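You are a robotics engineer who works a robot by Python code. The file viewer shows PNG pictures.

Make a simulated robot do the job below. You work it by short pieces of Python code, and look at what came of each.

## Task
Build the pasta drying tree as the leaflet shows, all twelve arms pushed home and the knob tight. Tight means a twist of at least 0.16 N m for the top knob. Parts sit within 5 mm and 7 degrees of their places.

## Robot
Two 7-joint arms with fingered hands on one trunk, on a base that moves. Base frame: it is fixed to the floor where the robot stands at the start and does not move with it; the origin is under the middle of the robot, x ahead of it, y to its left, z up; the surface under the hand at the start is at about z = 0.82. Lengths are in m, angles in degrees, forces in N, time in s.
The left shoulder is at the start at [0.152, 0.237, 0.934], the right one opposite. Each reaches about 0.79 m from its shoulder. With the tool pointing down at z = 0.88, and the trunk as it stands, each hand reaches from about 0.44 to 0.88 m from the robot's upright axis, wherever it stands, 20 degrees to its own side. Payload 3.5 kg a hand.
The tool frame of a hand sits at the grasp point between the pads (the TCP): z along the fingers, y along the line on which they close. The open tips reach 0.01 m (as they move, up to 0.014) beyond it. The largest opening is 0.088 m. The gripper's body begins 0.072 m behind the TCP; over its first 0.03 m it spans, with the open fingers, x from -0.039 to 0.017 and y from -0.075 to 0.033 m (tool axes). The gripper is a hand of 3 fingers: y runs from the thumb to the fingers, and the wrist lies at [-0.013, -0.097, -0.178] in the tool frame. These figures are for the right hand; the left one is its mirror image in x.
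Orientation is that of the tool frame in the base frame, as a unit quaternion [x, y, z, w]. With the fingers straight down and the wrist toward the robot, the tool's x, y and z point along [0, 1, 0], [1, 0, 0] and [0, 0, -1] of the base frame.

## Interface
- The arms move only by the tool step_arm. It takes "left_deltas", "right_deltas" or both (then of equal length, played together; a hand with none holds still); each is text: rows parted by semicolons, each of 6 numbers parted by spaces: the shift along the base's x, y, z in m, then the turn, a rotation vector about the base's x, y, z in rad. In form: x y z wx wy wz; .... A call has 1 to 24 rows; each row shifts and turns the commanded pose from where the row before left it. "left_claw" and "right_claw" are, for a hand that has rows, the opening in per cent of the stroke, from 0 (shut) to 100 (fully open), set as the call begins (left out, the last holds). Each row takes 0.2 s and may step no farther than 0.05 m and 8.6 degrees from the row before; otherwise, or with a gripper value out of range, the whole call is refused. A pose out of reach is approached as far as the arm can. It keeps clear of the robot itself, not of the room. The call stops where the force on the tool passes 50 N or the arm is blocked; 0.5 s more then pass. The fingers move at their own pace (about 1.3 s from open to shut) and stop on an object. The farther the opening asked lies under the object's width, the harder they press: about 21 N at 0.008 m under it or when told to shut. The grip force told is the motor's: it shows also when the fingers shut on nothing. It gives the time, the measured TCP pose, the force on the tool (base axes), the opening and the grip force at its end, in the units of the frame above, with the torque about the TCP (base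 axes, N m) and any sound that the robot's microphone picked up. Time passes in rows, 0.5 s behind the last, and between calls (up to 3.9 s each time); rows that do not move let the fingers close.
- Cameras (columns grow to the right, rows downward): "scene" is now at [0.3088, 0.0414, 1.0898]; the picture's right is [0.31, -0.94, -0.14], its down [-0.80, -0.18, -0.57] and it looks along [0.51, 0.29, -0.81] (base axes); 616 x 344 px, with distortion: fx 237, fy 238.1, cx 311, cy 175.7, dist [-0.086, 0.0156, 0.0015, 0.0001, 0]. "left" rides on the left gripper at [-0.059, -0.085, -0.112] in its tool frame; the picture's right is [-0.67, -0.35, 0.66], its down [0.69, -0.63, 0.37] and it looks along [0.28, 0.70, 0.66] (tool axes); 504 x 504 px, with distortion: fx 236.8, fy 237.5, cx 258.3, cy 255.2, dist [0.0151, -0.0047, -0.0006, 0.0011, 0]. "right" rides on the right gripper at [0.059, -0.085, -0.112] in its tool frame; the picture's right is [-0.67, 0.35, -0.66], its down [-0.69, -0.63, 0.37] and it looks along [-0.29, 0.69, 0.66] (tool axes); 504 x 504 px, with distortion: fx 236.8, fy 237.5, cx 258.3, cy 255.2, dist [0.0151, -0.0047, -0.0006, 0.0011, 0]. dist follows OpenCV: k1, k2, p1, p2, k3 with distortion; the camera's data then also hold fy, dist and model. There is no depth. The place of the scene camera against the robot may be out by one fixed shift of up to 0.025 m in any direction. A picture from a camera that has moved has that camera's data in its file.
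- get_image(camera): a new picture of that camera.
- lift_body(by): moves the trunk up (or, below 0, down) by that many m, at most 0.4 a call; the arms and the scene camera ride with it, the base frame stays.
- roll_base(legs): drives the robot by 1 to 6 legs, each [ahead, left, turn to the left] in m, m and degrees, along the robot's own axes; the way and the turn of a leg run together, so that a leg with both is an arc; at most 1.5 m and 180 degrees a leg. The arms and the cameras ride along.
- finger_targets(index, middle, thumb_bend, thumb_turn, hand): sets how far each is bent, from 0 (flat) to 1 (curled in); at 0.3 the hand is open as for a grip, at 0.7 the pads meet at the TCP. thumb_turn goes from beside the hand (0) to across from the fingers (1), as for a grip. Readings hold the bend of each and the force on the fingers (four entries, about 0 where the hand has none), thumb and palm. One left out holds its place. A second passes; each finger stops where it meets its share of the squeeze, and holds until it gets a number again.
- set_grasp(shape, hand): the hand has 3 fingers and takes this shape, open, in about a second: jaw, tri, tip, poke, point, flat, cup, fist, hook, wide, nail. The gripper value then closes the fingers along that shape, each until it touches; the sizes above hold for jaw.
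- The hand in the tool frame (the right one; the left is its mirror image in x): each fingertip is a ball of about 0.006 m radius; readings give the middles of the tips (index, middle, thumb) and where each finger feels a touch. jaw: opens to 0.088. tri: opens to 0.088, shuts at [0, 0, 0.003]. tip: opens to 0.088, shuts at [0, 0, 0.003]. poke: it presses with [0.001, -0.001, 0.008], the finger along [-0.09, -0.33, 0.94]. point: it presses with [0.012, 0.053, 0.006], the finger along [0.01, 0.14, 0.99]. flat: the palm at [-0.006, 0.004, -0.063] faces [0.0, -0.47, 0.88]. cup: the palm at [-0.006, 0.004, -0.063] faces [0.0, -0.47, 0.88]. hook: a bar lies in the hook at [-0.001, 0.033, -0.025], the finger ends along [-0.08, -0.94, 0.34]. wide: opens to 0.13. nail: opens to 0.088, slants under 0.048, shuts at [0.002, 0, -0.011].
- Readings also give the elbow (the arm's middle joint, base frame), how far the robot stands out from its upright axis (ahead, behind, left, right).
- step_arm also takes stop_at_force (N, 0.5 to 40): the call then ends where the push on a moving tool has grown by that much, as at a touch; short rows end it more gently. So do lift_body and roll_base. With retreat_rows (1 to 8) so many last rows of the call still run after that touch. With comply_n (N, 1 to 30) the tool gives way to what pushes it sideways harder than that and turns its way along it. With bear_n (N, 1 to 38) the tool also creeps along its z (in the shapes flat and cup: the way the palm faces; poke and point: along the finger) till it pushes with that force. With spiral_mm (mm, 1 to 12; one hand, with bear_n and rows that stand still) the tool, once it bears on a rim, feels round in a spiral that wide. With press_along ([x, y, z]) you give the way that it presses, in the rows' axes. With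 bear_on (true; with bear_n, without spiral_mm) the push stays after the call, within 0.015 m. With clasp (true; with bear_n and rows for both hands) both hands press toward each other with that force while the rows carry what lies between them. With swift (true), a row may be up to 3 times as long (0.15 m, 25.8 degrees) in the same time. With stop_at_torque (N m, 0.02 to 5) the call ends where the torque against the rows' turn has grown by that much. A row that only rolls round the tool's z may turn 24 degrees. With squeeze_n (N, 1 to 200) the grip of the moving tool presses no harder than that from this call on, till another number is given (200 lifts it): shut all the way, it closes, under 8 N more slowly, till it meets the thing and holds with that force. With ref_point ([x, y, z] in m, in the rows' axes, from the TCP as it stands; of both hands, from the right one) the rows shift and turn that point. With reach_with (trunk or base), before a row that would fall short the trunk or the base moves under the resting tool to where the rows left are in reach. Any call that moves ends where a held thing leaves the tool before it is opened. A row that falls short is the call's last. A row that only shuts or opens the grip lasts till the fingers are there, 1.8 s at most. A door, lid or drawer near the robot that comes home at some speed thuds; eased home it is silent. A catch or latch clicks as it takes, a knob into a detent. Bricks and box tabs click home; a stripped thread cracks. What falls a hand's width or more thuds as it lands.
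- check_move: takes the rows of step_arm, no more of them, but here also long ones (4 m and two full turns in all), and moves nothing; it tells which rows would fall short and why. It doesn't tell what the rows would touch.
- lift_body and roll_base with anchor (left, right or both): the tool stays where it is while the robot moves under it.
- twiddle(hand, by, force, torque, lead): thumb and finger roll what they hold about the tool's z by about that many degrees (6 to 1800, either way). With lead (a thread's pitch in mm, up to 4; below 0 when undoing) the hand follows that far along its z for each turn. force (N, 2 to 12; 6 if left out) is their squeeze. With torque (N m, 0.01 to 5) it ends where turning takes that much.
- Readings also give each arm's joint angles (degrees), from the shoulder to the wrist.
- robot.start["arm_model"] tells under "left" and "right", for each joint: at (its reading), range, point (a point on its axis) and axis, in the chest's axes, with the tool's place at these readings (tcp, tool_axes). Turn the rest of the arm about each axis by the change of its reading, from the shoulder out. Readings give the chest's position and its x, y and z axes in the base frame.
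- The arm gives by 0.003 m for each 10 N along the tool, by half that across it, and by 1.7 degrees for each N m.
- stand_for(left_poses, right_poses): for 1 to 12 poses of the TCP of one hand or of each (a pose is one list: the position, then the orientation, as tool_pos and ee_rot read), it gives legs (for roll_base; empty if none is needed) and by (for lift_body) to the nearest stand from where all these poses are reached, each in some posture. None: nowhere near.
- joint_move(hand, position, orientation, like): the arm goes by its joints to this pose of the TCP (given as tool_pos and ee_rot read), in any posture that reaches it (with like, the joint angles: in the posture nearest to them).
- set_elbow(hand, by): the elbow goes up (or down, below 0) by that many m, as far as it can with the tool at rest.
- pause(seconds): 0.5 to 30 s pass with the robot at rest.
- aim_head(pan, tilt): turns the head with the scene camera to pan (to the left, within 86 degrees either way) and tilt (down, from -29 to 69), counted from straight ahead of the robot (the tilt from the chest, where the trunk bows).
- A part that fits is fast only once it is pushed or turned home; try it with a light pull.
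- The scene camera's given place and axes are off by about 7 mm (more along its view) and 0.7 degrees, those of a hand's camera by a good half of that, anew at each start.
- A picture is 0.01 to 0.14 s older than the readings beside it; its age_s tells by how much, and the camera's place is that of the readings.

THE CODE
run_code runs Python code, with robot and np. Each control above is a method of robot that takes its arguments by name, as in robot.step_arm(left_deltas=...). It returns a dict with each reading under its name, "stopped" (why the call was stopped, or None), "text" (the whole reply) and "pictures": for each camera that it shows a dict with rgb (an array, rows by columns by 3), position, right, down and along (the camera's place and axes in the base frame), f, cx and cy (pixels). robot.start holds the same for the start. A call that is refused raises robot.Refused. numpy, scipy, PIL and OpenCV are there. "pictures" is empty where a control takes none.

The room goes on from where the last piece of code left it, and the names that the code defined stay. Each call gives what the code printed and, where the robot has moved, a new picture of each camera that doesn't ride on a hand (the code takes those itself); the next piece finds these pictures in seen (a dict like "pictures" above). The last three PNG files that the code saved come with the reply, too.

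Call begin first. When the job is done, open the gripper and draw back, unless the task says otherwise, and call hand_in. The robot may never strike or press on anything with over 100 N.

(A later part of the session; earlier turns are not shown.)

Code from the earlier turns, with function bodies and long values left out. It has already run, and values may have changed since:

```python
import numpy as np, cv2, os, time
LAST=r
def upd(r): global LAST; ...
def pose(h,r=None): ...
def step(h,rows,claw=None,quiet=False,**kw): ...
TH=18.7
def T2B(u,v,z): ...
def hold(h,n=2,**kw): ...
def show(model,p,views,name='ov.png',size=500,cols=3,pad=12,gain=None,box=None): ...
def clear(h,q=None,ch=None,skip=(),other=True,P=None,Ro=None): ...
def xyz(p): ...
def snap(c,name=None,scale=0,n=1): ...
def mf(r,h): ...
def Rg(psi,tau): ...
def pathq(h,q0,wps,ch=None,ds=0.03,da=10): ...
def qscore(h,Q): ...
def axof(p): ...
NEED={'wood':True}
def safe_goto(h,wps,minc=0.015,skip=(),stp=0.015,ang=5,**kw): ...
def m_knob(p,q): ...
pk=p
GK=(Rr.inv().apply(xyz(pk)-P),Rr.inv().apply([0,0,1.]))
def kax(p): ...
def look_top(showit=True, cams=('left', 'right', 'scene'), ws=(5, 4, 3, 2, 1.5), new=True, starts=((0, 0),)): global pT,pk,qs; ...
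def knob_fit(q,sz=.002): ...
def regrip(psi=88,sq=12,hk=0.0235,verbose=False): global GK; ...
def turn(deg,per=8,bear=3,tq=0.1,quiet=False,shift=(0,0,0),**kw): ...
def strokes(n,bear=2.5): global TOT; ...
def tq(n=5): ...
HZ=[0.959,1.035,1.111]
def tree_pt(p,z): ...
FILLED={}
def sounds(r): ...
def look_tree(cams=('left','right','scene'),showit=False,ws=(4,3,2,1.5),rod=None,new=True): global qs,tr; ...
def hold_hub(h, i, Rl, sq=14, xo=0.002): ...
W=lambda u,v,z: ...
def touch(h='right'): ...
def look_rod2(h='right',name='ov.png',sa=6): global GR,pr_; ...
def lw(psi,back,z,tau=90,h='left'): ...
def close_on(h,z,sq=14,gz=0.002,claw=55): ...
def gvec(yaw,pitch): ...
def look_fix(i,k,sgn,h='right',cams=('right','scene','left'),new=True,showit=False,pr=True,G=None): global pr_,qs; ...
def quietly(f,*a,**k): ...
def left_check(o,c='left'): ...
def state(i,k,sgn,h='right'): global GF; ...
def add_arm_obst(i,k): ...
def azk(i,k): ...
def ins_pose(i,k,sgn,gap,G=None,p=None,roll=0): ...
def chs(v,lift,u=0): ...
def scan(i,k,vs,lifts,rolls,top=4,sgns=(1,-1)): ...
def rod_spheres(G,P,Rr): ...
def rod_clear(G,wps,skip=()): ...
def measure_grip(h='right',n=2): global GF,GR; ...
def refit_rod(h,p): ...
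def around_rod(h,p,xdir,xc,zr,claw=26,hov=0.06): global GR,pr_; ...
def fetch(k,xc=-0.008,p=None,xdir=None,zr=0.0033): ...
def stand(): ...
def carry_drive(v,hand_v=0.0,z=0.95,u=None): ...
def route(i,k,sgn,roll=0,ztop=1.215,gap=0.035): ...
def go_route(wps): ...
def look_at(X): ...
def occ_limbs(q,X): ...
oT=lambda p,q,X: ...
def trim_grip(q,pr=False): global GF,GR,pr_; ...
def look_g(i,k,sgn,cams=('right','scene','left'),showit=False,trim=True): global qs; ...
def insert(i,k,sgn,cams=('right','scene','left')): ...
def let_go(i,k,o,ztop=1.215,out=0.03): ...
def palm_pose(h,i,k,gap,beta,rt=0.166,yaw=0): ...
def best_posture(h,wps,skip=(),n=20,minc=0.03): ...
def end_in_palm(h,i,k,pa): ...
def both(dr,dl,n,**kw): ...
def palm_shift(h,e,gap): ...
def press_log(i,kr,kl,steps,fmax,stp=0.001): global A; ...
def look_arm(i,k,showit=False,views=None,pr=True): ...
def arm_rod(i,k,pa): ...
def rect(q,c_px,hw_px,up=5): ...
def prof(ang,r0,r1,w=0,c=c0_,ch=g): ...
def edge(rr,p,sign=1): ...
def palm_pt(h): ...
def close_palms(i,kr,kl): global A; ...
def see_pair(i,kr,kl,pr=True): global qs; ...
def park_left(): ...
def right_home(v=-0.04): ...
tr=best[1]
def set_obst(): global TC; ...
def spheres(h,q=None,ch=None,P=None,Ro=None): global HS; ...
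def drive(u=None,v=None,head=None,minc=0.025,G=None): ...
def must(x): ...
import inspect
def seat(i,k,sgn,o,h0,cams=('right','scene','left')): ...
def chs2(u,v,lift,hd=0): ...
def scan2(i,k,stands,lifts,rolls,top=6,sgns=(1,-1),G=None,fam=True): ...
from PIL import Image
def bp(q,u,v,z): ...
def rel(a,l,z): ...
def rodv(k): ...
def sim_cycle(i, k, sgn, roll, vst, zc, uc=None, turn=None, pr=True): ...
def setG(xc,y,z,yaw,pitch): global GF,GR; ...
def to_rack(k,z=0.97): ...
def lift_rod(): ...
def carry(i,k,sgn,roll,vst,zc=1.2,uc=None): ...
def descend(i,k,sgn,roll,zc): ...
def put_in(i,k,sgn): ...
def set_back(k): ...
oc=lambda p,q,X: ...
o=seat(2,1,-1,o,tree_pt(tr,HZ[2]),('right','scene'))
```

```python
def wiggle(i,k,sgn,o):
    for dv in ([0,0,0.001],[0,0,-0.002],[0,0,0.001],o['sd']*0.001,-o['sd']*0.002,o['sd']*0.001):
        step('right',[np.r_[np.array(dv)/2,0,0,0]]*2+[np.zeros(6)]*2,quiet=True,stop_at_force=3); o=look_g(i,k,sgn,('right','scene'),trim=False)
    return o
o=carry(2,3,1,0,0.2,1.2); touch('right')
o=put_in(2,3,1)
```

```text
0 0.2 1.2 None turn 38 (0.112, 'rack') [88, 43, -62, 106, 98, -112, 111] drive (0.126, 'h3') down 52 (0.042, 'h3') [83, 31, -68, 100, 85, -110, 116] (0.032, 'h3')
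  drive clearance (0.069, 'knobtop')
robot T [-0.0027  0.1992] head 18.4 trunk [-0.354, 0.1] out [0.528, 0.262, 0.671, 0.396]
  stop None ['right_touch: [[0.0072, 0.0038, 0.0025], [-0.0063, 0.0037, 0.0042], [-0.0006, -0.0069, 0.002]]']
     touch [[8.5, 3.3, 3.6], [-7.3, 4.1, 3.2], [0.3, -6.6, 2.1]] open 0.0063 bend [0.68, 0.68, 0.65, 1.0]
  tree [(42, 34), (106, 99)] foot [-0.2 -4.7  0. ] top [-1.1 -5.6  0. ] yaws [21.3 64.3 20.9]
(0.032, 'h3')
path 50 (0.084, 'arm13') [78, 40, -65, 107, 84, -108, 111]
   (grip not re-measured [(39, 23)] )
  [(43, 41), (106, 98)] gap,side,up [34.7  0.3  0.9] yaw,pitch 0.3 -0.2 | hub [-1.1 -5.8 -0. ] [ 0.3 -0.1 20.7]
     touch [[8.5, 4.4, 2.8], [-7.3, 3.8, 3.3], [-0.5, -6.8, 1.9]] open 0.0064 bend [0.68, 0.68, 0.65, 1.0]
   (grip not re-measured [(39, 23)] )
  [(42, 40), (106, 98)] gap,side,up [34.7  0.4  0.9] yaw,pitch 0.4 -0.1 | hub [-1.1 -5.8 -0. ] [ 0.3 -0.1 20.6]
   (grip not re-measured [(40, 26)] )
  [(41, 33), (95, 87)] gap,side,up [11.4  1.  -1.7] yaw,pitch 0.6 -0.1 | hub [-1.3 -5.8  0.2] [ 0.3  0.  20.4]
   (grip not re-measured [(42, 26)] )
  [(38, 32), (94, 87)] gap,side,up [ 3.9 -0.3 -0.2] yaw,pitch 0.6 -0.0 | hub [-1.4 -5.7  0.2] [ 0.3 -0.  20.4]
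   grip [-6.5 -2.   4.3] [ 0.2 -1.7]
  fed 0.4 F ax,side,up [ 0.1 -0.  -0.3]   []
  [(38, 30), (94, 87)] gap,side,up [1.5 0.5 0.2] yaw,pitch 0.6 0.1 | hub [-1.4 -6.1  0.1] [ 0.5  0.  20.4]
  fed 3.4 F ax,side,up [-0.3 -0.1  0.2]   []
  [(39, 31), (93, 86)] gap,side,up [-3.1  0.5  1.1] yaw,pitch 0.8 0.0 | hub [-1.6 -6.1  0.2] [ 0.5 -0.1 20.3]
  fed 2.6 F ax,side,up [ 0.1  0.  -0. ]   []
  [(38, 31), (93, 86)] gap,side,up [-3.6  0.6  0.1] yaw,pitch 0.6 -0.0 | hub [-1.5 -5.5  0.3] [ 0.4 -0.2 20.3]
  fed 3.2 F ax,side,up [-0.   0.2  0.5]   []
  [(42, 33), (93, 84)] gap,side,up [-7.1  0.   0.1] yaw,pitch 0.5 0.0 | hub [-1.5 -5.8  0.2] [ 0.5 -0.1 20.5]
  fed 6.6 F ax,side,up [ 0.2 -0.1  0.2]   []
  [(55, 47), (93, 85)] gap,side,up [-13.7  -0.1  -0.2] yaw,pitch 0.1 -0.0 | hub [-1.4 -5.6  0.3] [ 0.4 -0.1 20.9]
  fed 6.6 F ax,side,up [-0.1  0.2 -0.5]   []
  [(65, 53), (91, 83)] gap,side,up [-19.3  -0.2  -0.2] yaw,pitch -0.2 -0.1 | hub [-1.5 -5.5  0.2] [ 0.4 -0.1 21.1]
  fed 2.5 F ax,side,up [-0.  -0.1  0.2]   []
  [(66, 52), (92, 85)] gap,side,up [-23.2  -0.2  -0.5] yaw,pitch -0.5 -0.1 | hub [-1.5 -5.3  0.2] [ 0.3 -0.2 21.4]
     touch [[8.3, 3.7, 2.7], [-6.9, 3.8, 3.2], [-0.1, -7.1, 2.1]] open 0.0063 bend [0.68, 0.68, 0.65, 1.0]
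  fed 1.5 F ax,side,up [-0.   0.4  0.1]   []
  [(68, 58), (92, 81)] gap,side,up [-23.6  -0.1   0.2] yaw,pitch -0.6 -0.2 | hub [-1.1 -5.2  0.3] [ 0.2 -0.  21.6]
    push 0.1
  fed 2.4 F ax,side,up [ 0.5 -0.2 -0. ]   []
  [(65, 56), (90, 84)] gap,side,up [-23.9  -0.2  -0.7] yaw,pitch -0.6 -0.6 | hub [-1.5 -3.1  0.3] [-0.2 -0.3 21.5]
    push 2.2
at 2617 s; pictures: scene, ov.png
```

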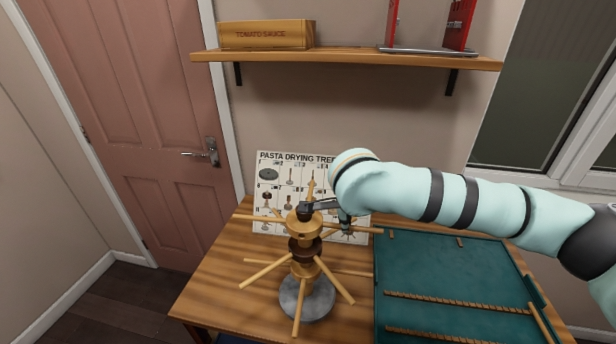

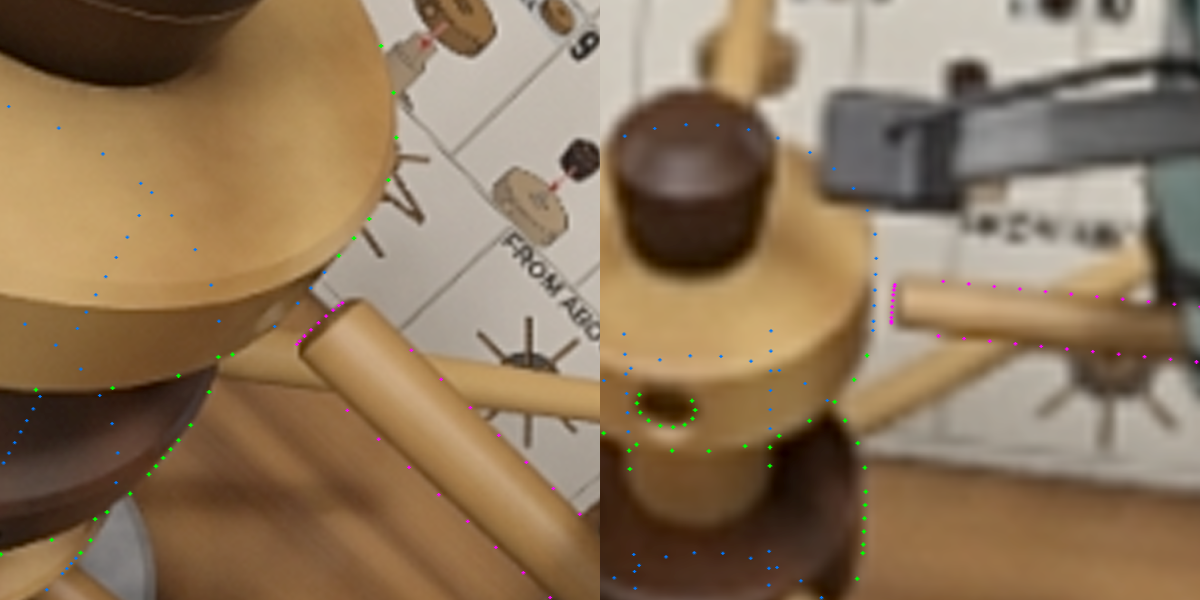

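```python
o=wiggle(2,3,1,o)
must(let_go(2,3,o,ztop=1.21)); hold('right',2)
look_tree(cams=('right','scene')); set_obst()
for ik_ in ((2,3),(2,1),(2,0)): look_arm(*ik_)
drive(u=0,v=-0.06,head=TH)
must(to_rack(11)); look_at(tree_pt(tr,1.0)+W(0,-0.1,0))
print(fetch(11,zr=0.0043))
upd(robot.pause(seconds=2)); measure_grip(); touch('right')
```

```text
[(66, 58), (91, 83)] gap,side,up [-23.9   0.   -0.3] yaw,pitch -0.5 -0.7 | hub [-1.3 -3.2  0.3] [-0.3 -0.2 21.4]
  [(63, 54), (91, 82)] gap,side,up [-23.9  -0.3  -0.8] yaw,pitch -0.5 -0.6 | hub [-1.5 -3.4  0.3] [-0.2 -0.3 21.4]
  [(66, 59), (91, 81)] gap,side,up [-23.9  -1.    0. ] yaw,pitch -0.1 -0.6 | hub [-1.6 -4.   0.3] [-0.2 -0.3 21.1]
  [(67, 58), (92, 82)] gap,side,up [-24.    0.   -0.3] yaw,pitch 0.1 -0.6 | hub [-1.  -4.   0.4] [-0.2 -0.1 20.9]
  [(64, 53), (91, 86)] gap,side,up [-23.9  -1.8  -0.2] yaw,pitch 0.4 -0.4 | hub [-1.6 -4.9  0.3] [ 0.1 -0.3 20.5]
  [(66, 54), (90, 82)] gap,side,up [-24.   -0.2  -0.6] yaw,pitch 0.9 -0.7 | hub [-1.3 -3.7  0.3] [-0.2 -0.3 20.1]
  tree [(40, 37), (100, 94)] foot [-0.5 -4.8  0.1] top [-1.4 -4.8  0.1] yaws [21.3 64.3 20.1]
  arm (2, 3) depth 24.0 droop 1.8 yaw 0.4 [(31, 20)] end pts [0]
path 49 (0.05, 'arm23') [91, 37, -62, 101, 99, -115, 114]
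  tree [(45, 38), (100, 94)] foot [-0.7 -4.6  0.2] top [-1.3 -5.   0.2] yaws [21.3 64.3 20. ]
  arm (2, 3) depth 24.7 droop 2.0 yaw 0.6 [(52, 38), (50, 39)] end pts [10, 10]
  arm (2, 1) depth 25.6 droop 1.2 yaw 0.3 [(1, 0), (49, 43)] end pts [0, 9]
  arm (2, 0) depth 26.8 droop 1.4 yaw 2.4 [(48, 45), (40, 29)] end pts [10, 10]
  drive clearance (0.097, 'arm23')
robot T [ 0.0014 -0.0614] head 19.0 trunk [-0.353, 0.101] out [0.537, 0.262, 0.672, 0.36]
  stop None []
path 37 (0.11, 'rack') [39, 57, -37, 83, 127, -89, -44]
   y,z [ 2.5 27. ] [(43, 42)] zw 0.8425   y,z [0.2 4. ] [(40, 37)] zw 0.843
     touch [[7.0, 5.6, 3.4], [-8.1, 6.2, 2.8], [0.4, -6.8, 2.3]] open 0.0097 bend [0.66, 0.66, 0.65, 1.0]
  closed F [-0.96  1.38  0.25] [3.8, 4.6, 0.0, 0.0, 7.1, 0.1]
  rod: centre x -8.4 at x=0 y,z [-0.8  3.8] yaw,pitch [ 0.7 -0.8] [(40, 40)] tips [[7.7, 8.6, 2.9], [-6.6, 9.1, 3.5], [1.3, -10.6, 1.5]] [3.6, 4.1] 7.8
     touch [[7.2, 6.3, 2.9], [-6.6, 4.8, 2.9], [1.0, -6.5, 2.3]] open 0.0062 bend [0.67, 0.67, 0.66, 1.0]
True
  rod: centre x -8.4 at x=0 y,z [-0.9  3.6] yaw,pitch [ 0.7 -0.9] [(40, 40)] tips [[7.7, 8.6, 2.9], [-6.6, 9.1, 3.5], [1.3, -10.6, 1.5]] [3.7, 4.2] 7.8
     touch [[7.8, 5.9, 2.0], [-7.4, 4.7, 2.2], [0.6, -5.4, 1.4]] open 0.0062 bend [0.67, 0.67, 0.66, 1.0]
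at 2656 s; pictures: scene, ov.png
```

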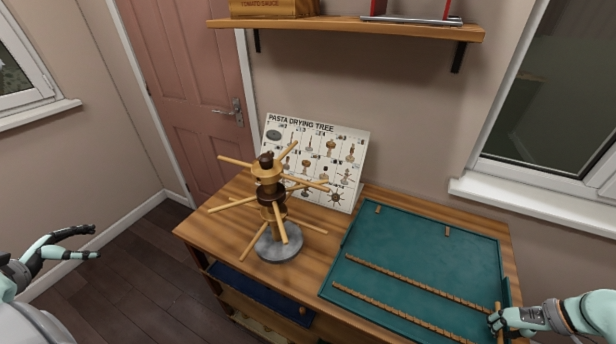

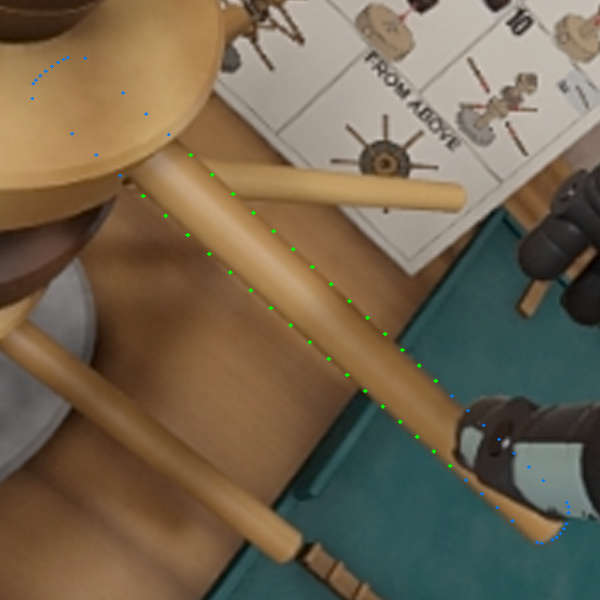

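```python
lift_rod()
for vst in (0.1,0.15,0.2):
  for roll in (-10,0,10): sim_cycle(2,2,-1,roll,vst,1.18)
```

```text
path 38 (0.359, 'handleL') [38, 57, -36, 85, 126, -89, -43]
  rod: centre x -8.4 at x=0 y,z [-1.1  3.4] yaw,pitch [ 0.7 -1. ] [(40, 39)] tips [[7.7, 8.6, 2.9], [-6.6, 9.1, 3.5], [1.3, -10.6, 1.5]] [3.6, 4.1] 7.8
     touch [[8.2, 5.7, 2.9], [-6.6, 5.0, 2.9], [1.2, -5.5, 1.7]] open 0.0062 bend [0.67, 0.67, 0.66, 1.0]
-10 0.1 1.18 None turn 37 (0.111, 'rack') [79, 14, -53, 100, 97, -76, 26] drive (0.123, 'h3') down 34 (0.053, 'h3') [72, 11, -54, 87, 96, -72, 8] (0.032, 'h3')
0 0.1 1.18 None turn 35 (0.111, 'rack') [87, 12, -56, 94, 105, -84, 29] drive (0.119, 'h3') down 32 (0.053, 'h3') [80, 9, -57, 81, 101, -80, 12] (0.032, 'h3')
10 0.1 1.18 None turn 32 (0.11, 'arm12') [94, 9, -59, 86, 114, -91, 31] drive (0.115, 'h3') down 28 (0.053, 'h3') [87, 5, -60, 73, 108, -88, 16] (0.032, 'h3')
-10 0.15 1.18 None turn 38 (0.111, 'rack') [76, 23, -52, 109, 100, -77, 26] drive (0.123, 'h3') down 43 (0.053, 'h3') [69, 20, -53, 96, 99, -73, 8] (0.032, 'h3')
0 0.15 1.18 None turn 38 (0.111, 'rack') [84, 21, -55, 104, 108, -84, 30] drive (0.119, 'h3') down 41 (0.053, 'h3') [76, 18, -57, 91, 103, -81, 14] (0.032, 'h3')
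10 0.15 1.18 None turn 38 (0.111, 'rack') [91, 18, -59, 97, 115, -92, 33] drive (0.115, 'h3') down 37 (0.053, 'h3') [83, 14, -61, 85, 109, -89, 18] (0.032, 'h3')
-10 0.2 1.18 None turn 38 (0.111, 'rack') [73, 31, -50, 116, 104, -77, 24] drive (0.123, 'h3') down 41 (0.053, 'h3') [65, 28, -51, 103, 102, -74, 7] (0.032, 'h3')
0 0.2 1.18 None turn 38 (0.111, 'rack') [81, 29, -54, 112, 111, -85, 29] drive (0.119, 'h3') down 46 (0.053, 'h3') [73, 26, -55, 100, 106, -82, 13] (0.032, 'h3')
10 0.2 1.18 None turn 38 (0.111, 'rack') [88, 26, -58, 106, 118, -92, 33] drive (0.115, 'h3') down 46 (0.053, 'h3') [80, 23, -60, 95, 110, -90, 19] (0.032, 'h3')
at 2658 s; pictures: scene
```

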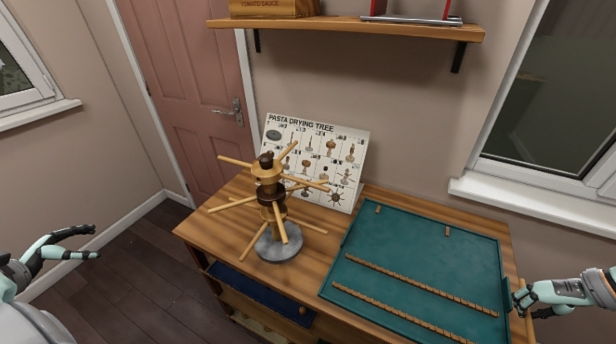

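```python
o=carry(2,2,-1,0,0.18,1.19); touch('right')
o=put_in(2,2,-1)
```

```text
0 0.18 1.19 None turn 38 (0.111, 'rack') [84, 26, -54, 108, 111, -85, 30] drive (0.124, 'h3') down 46 (0.053, 'h3') [74, 23, -56, 97, 105, -81, 14] (0.032, 'h3')
  drive clearance (0.061, 'knobtop')
robot T [0.0084 0.1887] head 18.6 trunk [-0.353, 0.101] out [0.407, 0.261, 0.671, 0.328]
  stop None ['right_touch: [[0.008, 0.0065, 0.0039], [-0.0064, 0.0045, 0.0035], [0.0004, -0.0068, 0.0028]]']
     touch [[8.4, 6.3, 3.1], [-7.3, 5.1, 3.1], [0.6, -5.8, 2.0]] open 0.0062 bend [0.67, 0.67, 0.66, 1.0]
  tree [(96, 86), (28, 28)] foot [-0.5 -4.8  0.1] top [-1.3 -4.5  0.1] yaws [21.3 64.3 20.2]
(0.032, 'h3')
path 48 (0.094, 'arm11') [74, 25, -59, 111, 100, -81, 26]
   (grip not re-measured [(43, 27)] )
  [(109, 92), (12, 11)] gap,side,up [36.6  0.7 -1.7] yaw,pitch -0.1 -0.4 | hub [-1.6 -4.4  0.2] [ 0.  -0.1 20.4]
     touch [[7.9, 5.8, 2.6], [-6.6, 5.0, 3.4], [1.2, -6.4, 1.7]] open 0.0062 bend [0.67, 0.67, 0.66, 1.0]
   (grip not re-measured [(42, 28)] )
  [(109, 93), (12, 11)] gap,side,up [36.6  0.6 -1.7] yaw,pitch -0.2 -0.4 | hub [-1.7 -4.3  0.2] [ 0.  -0.1 20.4]
   (grip not re-measured [(41, 29)] )
  [(99, 86), (11, 9)] gap,side,up [11.2  0.7 -0.2] yaw,pitch -0.2 -0.4 | hub [-0.9 -5.2 -0. ] [ 0.1 -0.1 20.4]
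   (grip not re-measured [(42, 32)] )
  [(93, 80), (11, 9)] gap,side,up [ 4.3 -0.1  0.9] yaw,pitch -0.3 -0.3 | hub [-2.4 -4.5 -0.1] [ 0.1 -0.1 20.4]
   grip [-8.4 -1.1  3.6] [ 0.7 -1. ]
   (grip not re-measured [(39, 30)] )
  [(80, 72), (11, 10)] gap,side,up [ 2.9 -0.2  0.6] yaw,pitch -0.1 -0.6 | hub [-0.9 -4.1  0.3] [-0.1  0.1 20.3]
  fed 3.5 F ax,side,up [-0.1 -0.1  0. ]   []
  [(76, 70), (14, 13)] gap,side,up [-0.4 -0.9 -0.6] yaw,pitch -0.0 -0.5 | hub [ 0.  -4.4  0.2] [ 0.   0.1 20.3]
  fed 2.8 F ax,side,up [-0.2 -0.   0.2]   []
  [(78, 69), (13, 13)] gap,side,up [-3.3 -1.3 -0.7] yaw,pitch -0.4 -0.4 | hub [-1.3 -4.2  0.1] [-0.1  0.1 20.5]
  fed 3.9 F ax,side,up [ 0.3 -0.  -0.1]   []
  [(80, 71), (15, 14)] gap,side,up [-6.6 -1.8  0.6] yaw,pitch -0.8 -0.4 | hub [-1.1 -4.5  0. ] [ 0.1 -0.  21.1]
  fed 3.5 F ax,side,up [ 0.7  0.3 -0.2]   []
  [(74, 70), (16, 16)] gap,side,up [-11.6  -0.8   0.9] yaw,pitch -0.9 -0.4 | hub [-0.1 -4.2  0. ] [ 0.  -0.  21.1]
  fed 6.3 F ax,side,up [-0.4 -0.  -0.4]   []
  [(77, 67), (18, 18)] gap,side,up [-17.5  -1.1   0.2] yaw,pitch -1.3 -0.4 | hub [-0.4 -5.5  0. ] [ 0.2  0.1 21.4]
  fed 7.6 F ax,side,up [-0.1 -0.3 -0. ]   []
  [(68, 63), (23, 23)] gap,side,up [-24.5  -0.7  -0.4] yaw,pitch -1.7 -0.4 | hub [-0.6 -5.1  0. ] [ 0.1  0.1 21.8]
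     touch [[7.8, 5.7, 3.1], [-7.1, 4.8, 2.9], [0.9, -6.5, 2.0]] open 0.0062 bend [0.67, 0.68, 0.66, 1.0]
  fed -0.8 F ax,side,up [ 0.2  0.1 -0.4]   []
  [(67, 59), (23, 23)] gap,side,up [-24.6   0.1   0.3] yaw,pitch -1.6 -0.6 | hub [-0.3 -4.8  0.1] [ 0.1  0.2 21.8]
    push 0.4
  fed 2.3 F ax,side,up [ 0.1 -0.1 -0.6]   []
  [(70, 61), (24, 23)] gap,side,up [-24.4  -0.1   0.3] yaw,pitch -1.5 -1.0 | hub [ 1.3 -5.4  0.1] [-0.   0.7 21.8]
    push 1.9
  fed -0.2 F ax,side,up [-0.2 -0.3  0. ]   []
  [(69, 61), (24, 24)] gap,side,up [-24.4  -0.2  -0.4] yaw,pitch -1.6 -1.1 | hub [ 2.3 -5.3  0.1] [-0.   0.7 21.8]
    push 2.9
at 2693 s; pictures: scene, ov.png
```

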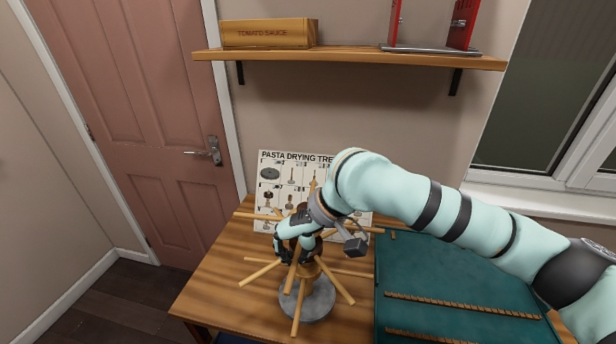

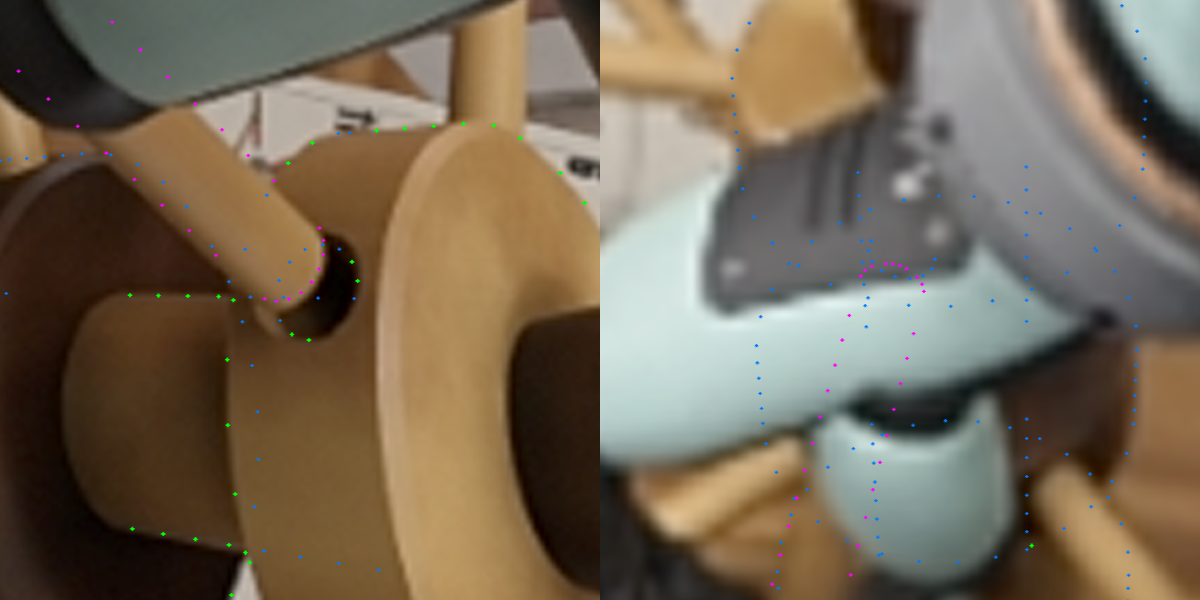

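```python
step('right',[np.r_[o['d']*0.0005,0,0,0]]*3+[np.zeros(6)]*2,quiet=True)
must(let_go(2,2,o,ztop=1.21))
P,Rr=pose('right')
must(safe_goto('right',[(T2B(0.40,0.02,1.2),Rg(95,0))],minc=0.02,stp=0.02)); hold('right',2)
look_tree(cams=('right','scene'),ws=(6,4,3,2,1.5)); set_obst()
for ik_ in sorted(FILLED): look_arm(*ik_)
q=snap('scene'); Image.fromarray(q['rgb']).crop((200,120,420,344)).resize((1100,1120),Image.BICUBIC).save('a.png')
```

```text
tree [(66, 59), (31, 27)] foot [-0.2 -4.5 -0.1] top [-0.5 -5.1 -0.1] yaws [21.3 64.3 21.8]
  arm (2, 2) depth 25.2 droop 1.3 yaw -1.8 [(27, 24)] end pts [10]
path 47 (0.049, 'arm22') [86, 28, -53, 102, 117, -85, 23]
path 18 (0.081, 'arm22') [63, 65, -36, 107, 146, -100, -8]
  tree [(22, 20), (73, 64)] foot [-0.1 -5.2 -0. ] top [-0.8 -5.1 -0. ] yaws [21.3 64.3 21.8]
  arm (0, 0) depth 23.0 droop 1.7 yaw 0.0 [(0, 0), (0, 0)] end pts [0, 0]
  arm (0, 1) depth 24.6 droop 2.5 yaw 0.6 [(0, 0), (33, 25)] end pts [0, 8]
  arm (0, 2) depth 24.6 droop 1.8 yaw 0.7 [(35, 34), (51, 33)] end pts [10, 10]
  arm (0, 3) depth 24.2 droop 3.0 yaw -1.2 [(33, 17), (44, 41)] end pts [5, 10]
  arm (1, 0) depth 23.9 droop 2.2 yaw -0.2 [(0, 0), (23, 20)] end pts [0, 10]
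  arm (1, 1) depth 24.1 droop 3.9 yaw 0.4 [(45, 24), (52, 21)] end pts [7, 10]
  arm (1, 2) depth 27.5 droop 2.0 yaw -0.4 [(45, 39), (50, 43)] end pts [10, 10]
  arm (1, 3) depth 23.8 droop 1.3 yaw 1.1 [(0, 0), (34, 32)] end pts [0, 9]
  arm (2, 0) depth 23.7 droop 2.0 yaw 1.5 [(0, 0), (41, 31)] end pts [0, 10]
  arm (2, 1) depth 23.9 droop 2.4 yaw -2.3 [(12, 7), (51, 37)] end pts [9, 10]
  arm (2, 2) depth 24.5 droop 2.4 yaw -2.3 [(49, 48), (52, 42)] end pts [10, 10]
  arm (2, 3) depth 24.2 droop 2.2 yaw -0.3 [(0, 0), (52, 38)] end pts [0, 10]
at 2705 s; pictures: scene, ov.png, a.png
```

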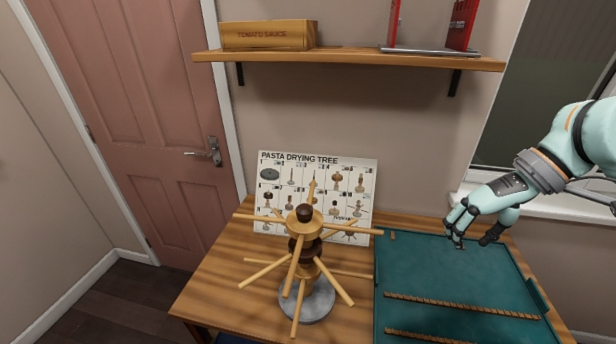

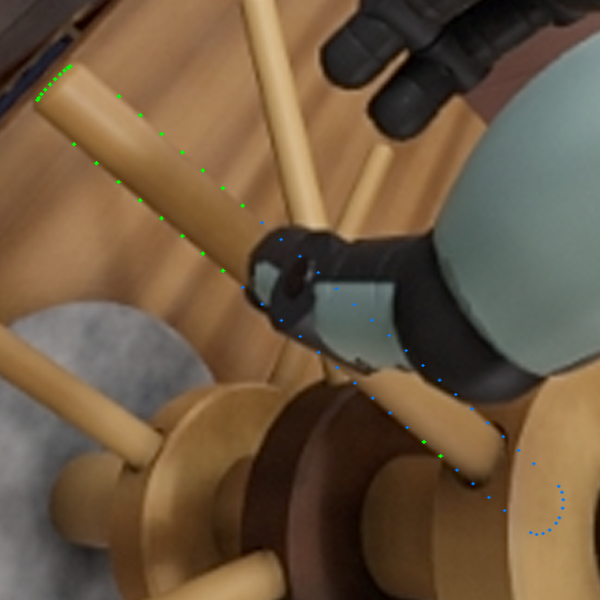

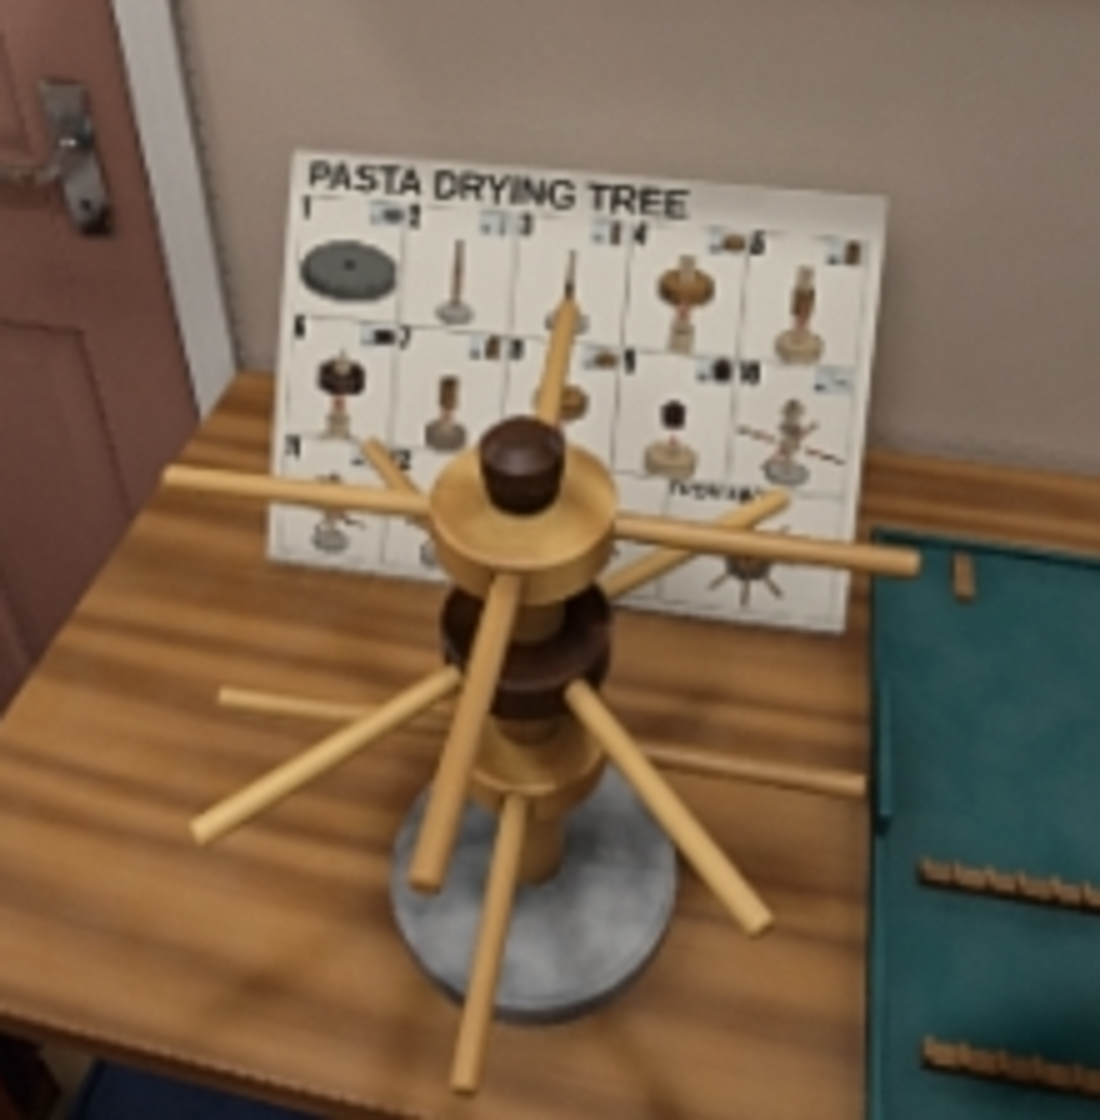

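```python
import linecache
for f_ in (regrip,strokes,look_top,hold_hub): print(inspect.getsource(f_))
print({k:round(float(v),4) for k,v in pk.items() if np.isscalar(v) and not isinstance(v,str)},GK)
# earlier pieces that tightened the knob
ks=[k for k in linecache.cache if str(k).startswith('code')]
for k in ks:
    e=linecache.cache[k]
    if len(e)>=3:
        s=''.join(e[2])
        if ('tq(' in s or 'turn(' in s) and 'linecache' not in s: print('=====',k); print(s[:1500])
```

```text
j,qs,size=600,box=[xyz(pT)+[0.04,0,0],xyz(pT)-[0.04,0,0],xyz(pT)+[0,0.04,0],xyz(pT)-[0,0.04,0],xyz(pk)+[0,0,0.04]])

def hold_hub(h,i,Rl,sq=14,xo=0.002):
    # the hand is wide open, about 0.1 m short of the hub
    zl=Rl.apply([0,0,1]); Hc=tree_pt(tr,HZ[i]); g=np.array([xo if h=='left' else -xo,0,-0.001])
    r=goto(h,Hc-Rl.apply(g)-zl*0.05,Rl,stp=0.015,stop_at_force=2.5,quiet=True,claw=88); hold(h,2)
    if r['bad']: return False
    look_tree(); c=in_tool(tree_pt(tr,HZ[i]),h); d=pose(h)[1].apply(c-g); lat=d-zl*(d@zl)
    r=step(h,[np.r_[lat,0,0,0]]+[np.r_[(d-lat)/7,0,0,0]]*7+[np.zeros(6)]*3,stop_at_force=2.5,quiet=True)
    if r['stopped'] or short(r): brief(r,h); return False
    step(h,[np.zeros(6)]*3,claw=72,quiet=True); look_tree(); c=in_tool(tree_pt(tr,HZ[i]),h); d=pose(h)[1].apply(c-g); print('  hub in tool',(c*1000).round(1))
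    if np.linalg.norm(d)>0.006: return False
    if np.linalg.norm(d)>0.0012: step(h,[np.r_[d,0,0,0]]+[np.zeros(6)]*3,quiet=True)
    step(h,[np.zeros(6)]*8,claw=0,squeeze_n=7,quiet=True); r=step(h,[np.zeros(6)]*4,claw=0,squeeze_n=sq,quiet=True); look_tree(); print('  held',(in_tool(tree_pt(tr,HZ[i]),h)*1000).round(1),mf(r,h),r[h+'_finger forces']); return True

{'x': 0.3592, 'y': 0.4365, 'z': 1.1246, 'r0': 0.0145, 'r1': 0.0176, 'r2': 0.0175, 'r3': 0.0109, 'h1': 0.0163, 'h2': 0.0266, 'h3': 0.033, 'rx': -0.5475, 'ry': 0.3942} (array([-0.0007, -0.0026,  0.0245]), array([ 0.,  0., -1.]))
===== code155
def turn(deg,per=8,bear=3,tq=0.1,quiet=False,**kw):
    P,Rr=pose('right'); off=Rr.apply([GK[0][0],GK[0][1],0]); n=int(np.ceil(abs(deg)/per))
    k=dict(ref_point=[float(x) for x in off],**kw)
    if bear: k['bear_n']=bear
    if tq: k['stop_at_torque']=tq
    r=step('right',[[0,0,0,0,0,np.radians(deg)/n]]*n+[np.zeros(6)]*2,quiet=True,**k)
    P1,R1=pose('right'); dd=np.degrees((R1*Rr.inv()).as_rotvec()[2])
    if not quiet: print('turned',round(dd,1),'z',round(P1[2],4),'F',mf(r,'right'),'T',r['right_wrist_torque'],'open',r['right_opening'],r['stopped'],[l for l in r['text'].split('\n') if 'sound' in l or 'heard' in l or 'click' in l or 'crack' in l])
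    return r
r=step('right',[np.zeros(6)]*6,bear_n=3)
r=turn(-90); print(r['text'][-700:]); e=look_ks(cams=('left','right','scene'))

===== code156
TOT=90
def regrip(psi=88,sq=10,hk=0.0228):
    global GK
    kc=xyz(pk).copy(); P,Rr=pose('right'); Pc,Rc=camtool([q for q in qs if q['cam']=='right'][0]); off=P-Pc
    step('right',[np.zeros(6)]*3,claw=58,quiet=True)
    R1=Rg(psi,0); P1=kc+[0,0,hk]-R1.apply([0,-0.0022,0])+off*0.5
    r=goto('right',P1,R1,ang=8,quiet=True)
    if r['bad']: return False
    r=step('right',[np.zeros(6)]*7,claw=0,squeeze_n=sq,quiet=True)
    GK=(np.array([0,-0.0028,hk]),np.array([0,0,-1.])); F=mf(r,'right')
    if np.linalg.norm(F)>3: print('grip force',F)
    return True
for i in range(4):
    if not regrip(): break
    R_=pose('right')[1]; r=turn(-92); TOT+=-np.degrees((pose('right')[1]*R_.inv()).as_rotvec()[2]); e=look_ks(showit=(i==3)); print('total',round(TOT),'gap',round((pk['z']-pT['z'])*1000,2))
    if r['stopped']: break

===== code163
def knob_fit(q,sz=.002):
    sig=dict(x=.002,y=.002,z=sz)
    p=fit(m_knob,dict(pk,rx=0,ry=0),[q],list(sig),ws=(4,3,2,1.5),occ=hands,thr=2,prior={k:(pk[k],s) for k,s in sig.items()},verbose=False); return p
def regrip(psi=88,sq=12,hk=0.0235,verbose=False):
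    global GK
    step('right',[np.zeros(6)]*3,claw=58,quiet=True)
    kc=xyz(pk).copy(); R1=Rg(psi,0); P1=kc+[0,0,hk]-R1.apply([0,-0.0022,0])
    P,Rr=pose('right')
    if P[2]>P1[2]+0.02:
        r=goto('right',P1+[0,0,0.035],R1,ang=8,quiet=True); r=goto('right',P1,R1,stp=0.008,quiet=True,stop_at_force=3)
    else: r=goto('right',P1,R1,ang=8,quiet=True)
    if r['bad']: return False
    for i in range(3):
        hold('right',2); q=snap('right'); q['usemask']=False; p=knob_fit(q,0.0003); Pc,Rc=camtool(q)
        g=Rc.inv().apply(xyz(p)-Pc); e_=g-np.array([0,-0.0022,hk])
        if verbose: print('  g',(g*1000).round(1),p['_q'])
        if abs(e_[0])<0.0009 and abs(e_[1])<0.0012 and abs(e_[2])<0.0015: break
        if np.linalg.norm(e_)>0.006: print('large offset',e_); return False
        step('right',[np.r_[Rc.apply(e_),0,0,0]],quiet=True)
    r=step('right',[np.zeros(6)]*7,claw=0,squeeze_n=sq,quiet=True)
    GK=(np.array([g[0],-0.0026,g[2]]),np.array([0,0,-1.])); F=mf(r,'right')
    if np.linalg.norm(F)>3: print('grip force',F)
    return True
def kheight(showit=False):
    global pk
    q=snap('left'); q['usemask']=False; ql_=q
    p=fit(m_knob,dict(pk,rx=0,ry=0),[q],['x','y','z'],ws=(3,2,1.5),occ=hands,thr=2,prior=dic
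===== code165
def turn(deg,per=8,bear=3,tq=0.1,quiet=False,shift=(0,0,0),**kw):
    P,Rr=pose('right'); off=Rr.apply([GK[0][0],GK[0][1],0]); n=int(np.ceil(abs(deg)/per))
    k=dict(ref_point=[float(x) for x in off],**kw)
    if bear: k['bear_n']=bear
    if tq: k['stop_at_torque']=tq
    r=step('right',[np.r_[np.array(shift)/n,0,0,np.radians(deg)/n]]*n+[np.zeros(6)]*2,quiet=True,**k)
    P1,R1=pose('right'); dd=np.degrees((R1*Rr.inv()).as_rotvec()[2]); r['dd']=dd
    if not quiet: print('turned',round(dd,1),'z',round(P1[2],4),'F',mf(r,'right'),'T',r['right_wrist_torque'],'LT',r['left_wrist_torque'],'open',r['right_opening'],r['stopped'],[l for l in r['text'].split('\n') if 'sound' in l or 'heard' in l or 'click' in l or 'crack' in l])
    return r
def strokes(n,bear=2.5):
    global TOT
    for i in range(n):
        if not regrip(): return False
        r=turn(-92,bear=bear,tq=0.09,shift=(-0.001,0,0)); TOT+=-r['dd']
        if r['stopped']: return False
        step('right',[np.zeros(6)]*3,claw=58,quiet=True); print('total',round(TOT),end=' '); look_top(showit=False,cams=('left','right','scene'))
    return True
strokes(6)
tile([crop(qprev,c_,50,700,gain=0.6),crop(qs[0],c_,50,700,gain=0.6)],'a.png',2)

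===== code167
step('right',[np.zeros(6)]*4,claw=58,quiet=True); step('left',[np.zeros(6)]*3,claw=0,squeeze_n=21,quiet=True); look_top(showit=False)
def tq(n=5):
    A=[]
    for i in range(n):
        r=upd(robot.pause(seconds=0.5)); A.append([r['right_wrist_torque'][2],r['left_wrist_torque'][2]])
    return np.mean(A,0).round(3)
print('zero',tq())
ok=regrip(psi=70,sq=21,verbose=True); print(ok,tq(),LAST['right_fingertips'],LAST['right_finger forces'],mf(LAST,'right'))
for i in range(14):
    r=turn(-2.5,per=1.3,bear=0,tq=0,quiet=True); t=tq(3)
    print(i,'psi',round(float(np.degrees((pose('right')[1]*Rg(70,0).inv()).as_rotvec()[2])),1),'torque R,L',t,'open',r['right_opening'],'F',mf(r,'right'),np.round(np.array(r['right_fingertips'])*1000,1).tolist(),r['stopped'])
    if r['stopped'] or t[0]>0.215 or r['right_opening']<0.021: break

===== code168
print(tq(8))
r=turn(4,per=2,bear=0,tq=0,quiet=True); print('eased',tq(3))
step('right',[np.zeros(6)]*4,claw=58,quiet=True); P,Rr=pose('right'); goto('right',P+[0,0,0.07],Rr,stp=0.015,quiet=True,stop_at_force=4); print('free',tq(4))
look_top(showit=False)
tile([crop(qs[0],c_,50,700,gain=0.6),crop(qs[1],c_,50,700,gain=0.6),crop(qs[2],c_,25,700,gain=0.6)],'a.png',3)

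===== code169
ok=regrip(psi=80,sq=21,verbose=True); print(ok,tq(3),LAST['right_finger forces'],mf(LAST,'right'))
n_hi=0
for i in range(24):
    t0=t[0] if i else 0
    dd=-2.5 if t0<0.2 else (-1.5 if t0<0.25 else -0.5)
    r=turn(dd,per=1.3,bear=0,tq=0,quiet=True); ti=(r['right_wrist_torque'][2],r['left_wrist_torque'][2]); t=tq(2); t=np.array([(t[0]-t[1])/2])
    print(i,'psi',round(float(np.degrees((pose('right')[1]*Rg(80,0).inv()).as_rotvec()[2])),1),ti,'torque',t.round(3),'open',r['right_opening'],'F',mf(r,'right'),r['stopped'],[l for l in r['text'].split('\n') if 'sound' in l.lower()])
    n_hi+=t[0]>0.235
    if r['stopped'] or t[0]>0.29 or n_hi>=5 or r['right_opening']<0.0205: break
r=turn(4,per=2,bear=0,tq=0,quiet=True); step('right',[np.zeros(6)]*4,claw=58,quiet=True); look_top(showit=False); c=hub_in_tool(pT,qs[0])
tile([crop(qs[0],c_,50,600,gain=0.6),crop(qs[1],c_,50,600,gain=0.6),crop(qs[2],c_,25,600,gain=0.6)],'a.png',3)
at 2705 s; pictures: none, as the robot has not moved
```

```python
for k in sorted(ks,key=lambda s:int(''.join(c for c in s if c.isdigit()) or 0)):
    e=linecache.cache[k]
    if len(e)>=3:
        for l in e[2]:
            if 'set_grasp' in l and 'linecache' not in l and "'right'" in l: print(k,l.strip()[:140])
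print(LAST['right_shape'])
kc=tree_pt(tr,1.1245); R1=Rg(80,0); P1=kc+[0,0,0.0235]-R1.apply([0,-0.0022,0]); P,Rr=pose('right')
Q=pathq('right',LAST['right_joint angles'],[(P,Rr),(T2B(0.44,0.15,1.23),R1),(P1+[0,0,0.07],R1),(P1,R1),(P1,Rg(50,0))]); print(qscore('right',Q),Q[-1].round(),min(clear('right',q_,skip=('knobtop',)) for q_ in Q))
```

```text
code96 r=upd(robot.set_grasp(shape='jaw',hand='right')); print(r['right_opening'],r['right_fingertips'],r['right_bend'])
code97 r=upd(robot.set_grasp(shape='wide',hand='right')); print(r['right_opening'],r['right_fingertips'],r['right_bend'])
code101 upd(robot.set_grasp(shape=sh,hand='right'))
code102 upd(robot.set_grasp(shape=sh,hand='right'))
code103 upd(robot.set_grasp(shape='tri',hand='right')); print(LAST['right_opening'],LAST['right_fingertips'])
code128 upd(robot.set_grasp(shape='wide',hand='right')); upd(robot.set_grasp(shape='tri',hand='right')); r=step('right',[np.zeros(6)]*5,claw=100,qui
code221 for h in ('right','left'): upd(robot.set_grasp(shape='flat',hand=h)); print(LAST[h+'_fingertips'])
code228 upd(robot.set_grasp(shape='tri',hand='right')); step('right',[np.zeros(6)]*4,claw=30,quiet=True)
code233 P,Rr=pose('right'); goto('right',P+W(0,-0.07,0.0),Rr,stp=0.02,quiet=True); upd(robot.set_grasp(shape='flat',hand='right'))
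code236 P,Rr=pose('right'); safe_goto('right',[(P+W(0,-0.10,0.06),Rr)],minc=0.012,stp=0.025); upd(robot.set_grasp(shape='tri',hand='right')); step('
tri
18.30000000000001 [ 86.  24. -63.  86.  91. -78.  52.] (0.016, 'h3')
at 2705 s; pictures: none, as the robot has not moved
```

```python
must(safe_goto('right',[(T2B(0.44,0.15,1.23),R1),(P1+[0,0,0.07],R1)],minc=0.02,stp=0.02,claw=58)); hold('right',2)
look_tree(cams=('right','scene')); kc=tree_pt(tr,1.1246); pk.update(x=kc[0],y=kc[1],z=1.1246)
q=snap('right'); q['usemask']=False; NEED['wood']=False; p=knob_fit(q,0.001); print(p['_q'],((xyz(p)-kc)*1000).round(1)); show(m_knob,p,[q],'a.png',gain=0.6,pad=40,size=700)
pk.update(x=p['x'],y=p['y'])
print('zero',tq(4))
```

```text
path 18 (0.053, 'knobtop') [90, 21, -52, 71, 117, -87, 12]
  tree [(62, 54), (74, 67)] foot [-0.9 -4.5  0. ] top [-0.6 -5.3  0. ] yaws [21.3 64.3 21.8]
[(97, 81)] [-0.7 -1.5  0.7]
zero [-0.018  0.015]
at 2712 s; pictures: scene, a.png
```

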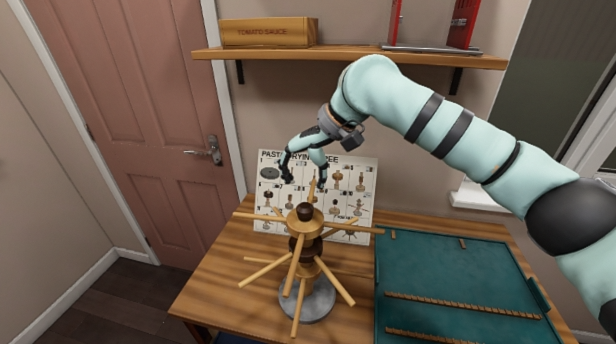

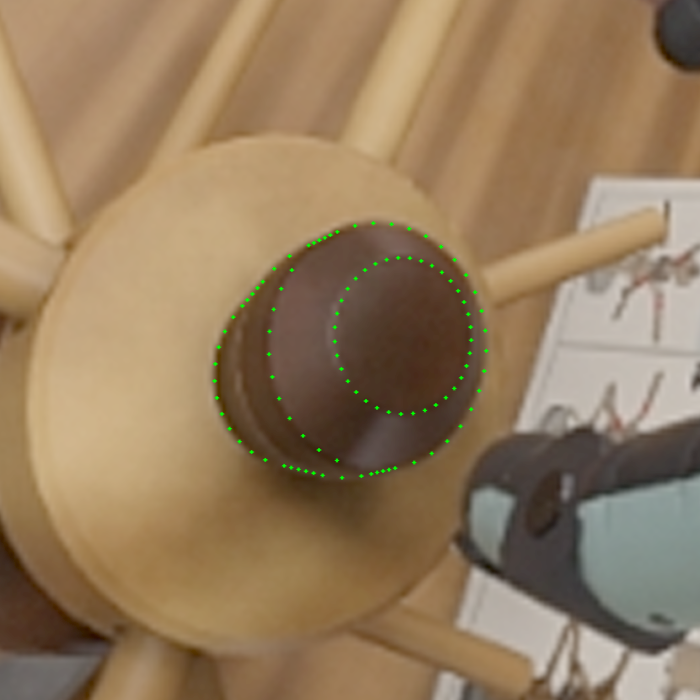

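```python
must(regrip(psi=80,sq=8,verbose=True)); r=step('right',[np.zeros(6)]*3,claw=0,squeeze_n=21,quiet=True)
t0=tq(6)[0]; print('gripped',t0,mf(LAST,'right'),LAST['right_finger forces'],LAST['right_opening'])
def tyaw():
    quietly(look_tree,cams=('right','scene')); out=[]
    for ik_ in ((2,1),(2,2),(1,2),(1,1)):
        p=look_arm(*ik_,pr=False); e=axof(p); out.append(round(float(np.degrees(np.arctan2(e[1],e[0]))%90),1))
    return out
print(tyaw())
for i in range(12):
    r=turn(-2,per=1.0,bear=0,tq=0,quiet=True); t=tq(4)[0]
    print(i,'psi',round(float(np.degrees((pose('right')[1]*Rg(80,0).inv()).as_rotvec()[2])),1),'torque',t,'open',r['right_opening'],'F',mf(r,'right'),r['stopped'],sounds(r),tyaw() if i%2 else '')
    if r['stopped'] or t>0.195 or r['right_opening']<0.0215: break
```

```text
g [-2.6  1.6 23.9] [(59, 56)]
  g [ 0.4 -2.1 23.3] [(62, 54)]
gripped -0.003 [-0.01 -0.46 -0.27] [8.2, 6.6, 0.1, 0.0, 14.4, 0.1] 0.0276
[20.5, 20.8, 65.2, 66.8]
0 psi -1.8 torque 0.02 open 0.0277 F [ 0.31 -0.79  0.15] None [] 
1 psi -3.9 torque 0.042 open 0.0273 F [0.12 0.   1.29] None [] [18.2, 18.3, 62.7, 66.5]
2 psi -5.8 torque 0.1 open 0.0256 F [ 0.53 -0.34  0.49] None [] 
3 psi -7.9 torque 0.185 open 0.0247 F [ 0.01 -0.41  1.28] None [] [16.9, 22.6, 61.2, 65.2]
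4 psi -9.5 torque 0.232 open 0.0243 F [ 0.88 -0.37  1.67] None []
at 2738 s; pictures: scene
```

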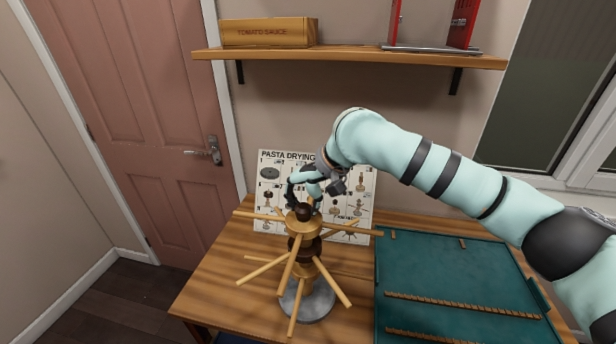

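```python
def hubyaws(new=True):
    if new: quietly(look_tree,cams=('right','scene'))
    out=[]
    for i in range(3):
        ys=[]
        for k in range(4):
            p=look_arm(i,k,pr=False); e=axof(p)
            if sum(b for a,b in p['_q'])>=25: ys.append(np.degrees(np.arctan2(e[1],e[0]))%90)
        out.append((round(float(np.mean(ys)),1),np.round(ys,1).tolist()))
        tr['a%d'%i]=float(np.mean(ys))
    return out
tr.update(a0=18,a1=62,a2=17.5); print(hubyaws()); print(hubyaws())
for i in range(12):
    r=turn(2 if i<3 else 1.5,per=1.0,bear=0,tq=0,quiet=True); t=tq(4)[0]
    print(i,'psi',round(float(np.degrees((pose('right')[1]*Rg(80,0).inv()).as_rotvec()[2])),1),'torque',t,'open',r['right_opening'],'F',mf(r,'right'),r['stopped'],sounds(r),hubyaws() if i>=2 else '')
    if r['stopped'] or t<-0.04: break
```

```text
[(19.2, [18.4, 20.3, 18.9]), (63.7, [65.6, 62.0, 63.7]), (17.7, [17.5, 18.0, 17.8])]
[(18.8, [18.1, 19.9, 18.4]), (63.2, [65.0, 61.1, 63.3]), (17.7, [17.4, 18.1, 17.6])]
0 psi -7.7 torque 0.227 open 0.0243 F [ 0.53 -0.85  1.58] None [] 
1 psi -5.8 torque 0.103 open 0.024 F [ 0.83 -0.18  1.77] None [] 
2 psi -4.2 torque 0.015 open 0.0236 F [ 0.63 -0.28  2.19] None [] [(19.8, [18.9, 20.8, 19.5]), (64.0, [66.1, 62.5, 63.4]), (19.2, [18.6, 19.2, 19.7])]
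3 psi -2.9 torque -0.042 open 0.0246 F [ 0.38 -0.37  1.93] None [] [(21.7, [21.2, 22.7, 21.1]), (66.1, [68.0, 64.4, 66.0]), (21.0, [20.6, 20.9, 21.6])]
at 2750 s; pictures: scene
```

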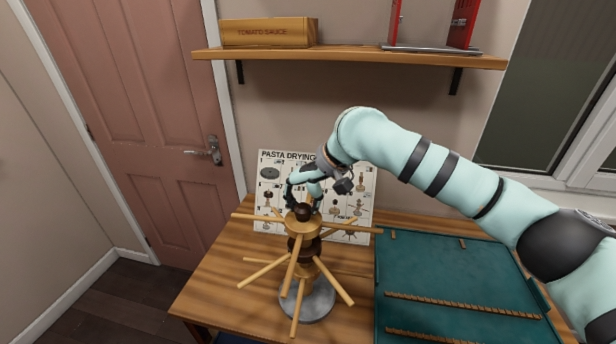

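```python
for i in range(5):
    r=turn(1.2,per=0.6,bear=0,tq=0,quiet=True); t=tq(5)[0]
    print(i,'psi',round(float(np.degrees((pose('right')[1]*Rg(80,0).inv()).as_rotvec()[2])),1),'torque',t,'open',r['right_opening'],'F',mf(r,'right'),r['stopped'],sounds(r),hubyaws())
    if r['stopped'] or t<-0.065: break
```

```text
0 psi -1.4 torque -0.048 open 0.0246 F [ 0.2  -0.34  2.88] None [] [(22.5, [22.0, 23.3, 22.1]), (67.1, [68.9, 65.2, 67.2]), (22.2, [21.4, 21.4, 23.8])]
1 psi -0.7 torque -0.068 open 0.0242 F [ 0.59 -0.04  2.  ] None [] [(22.7, [22.4, 23.6, 22.2]), (67.4, [69.3, 65.4, 67.6]), (22.6, [21.8, 21.8, 24.2])]
at 2757 s; pictures: scene
```

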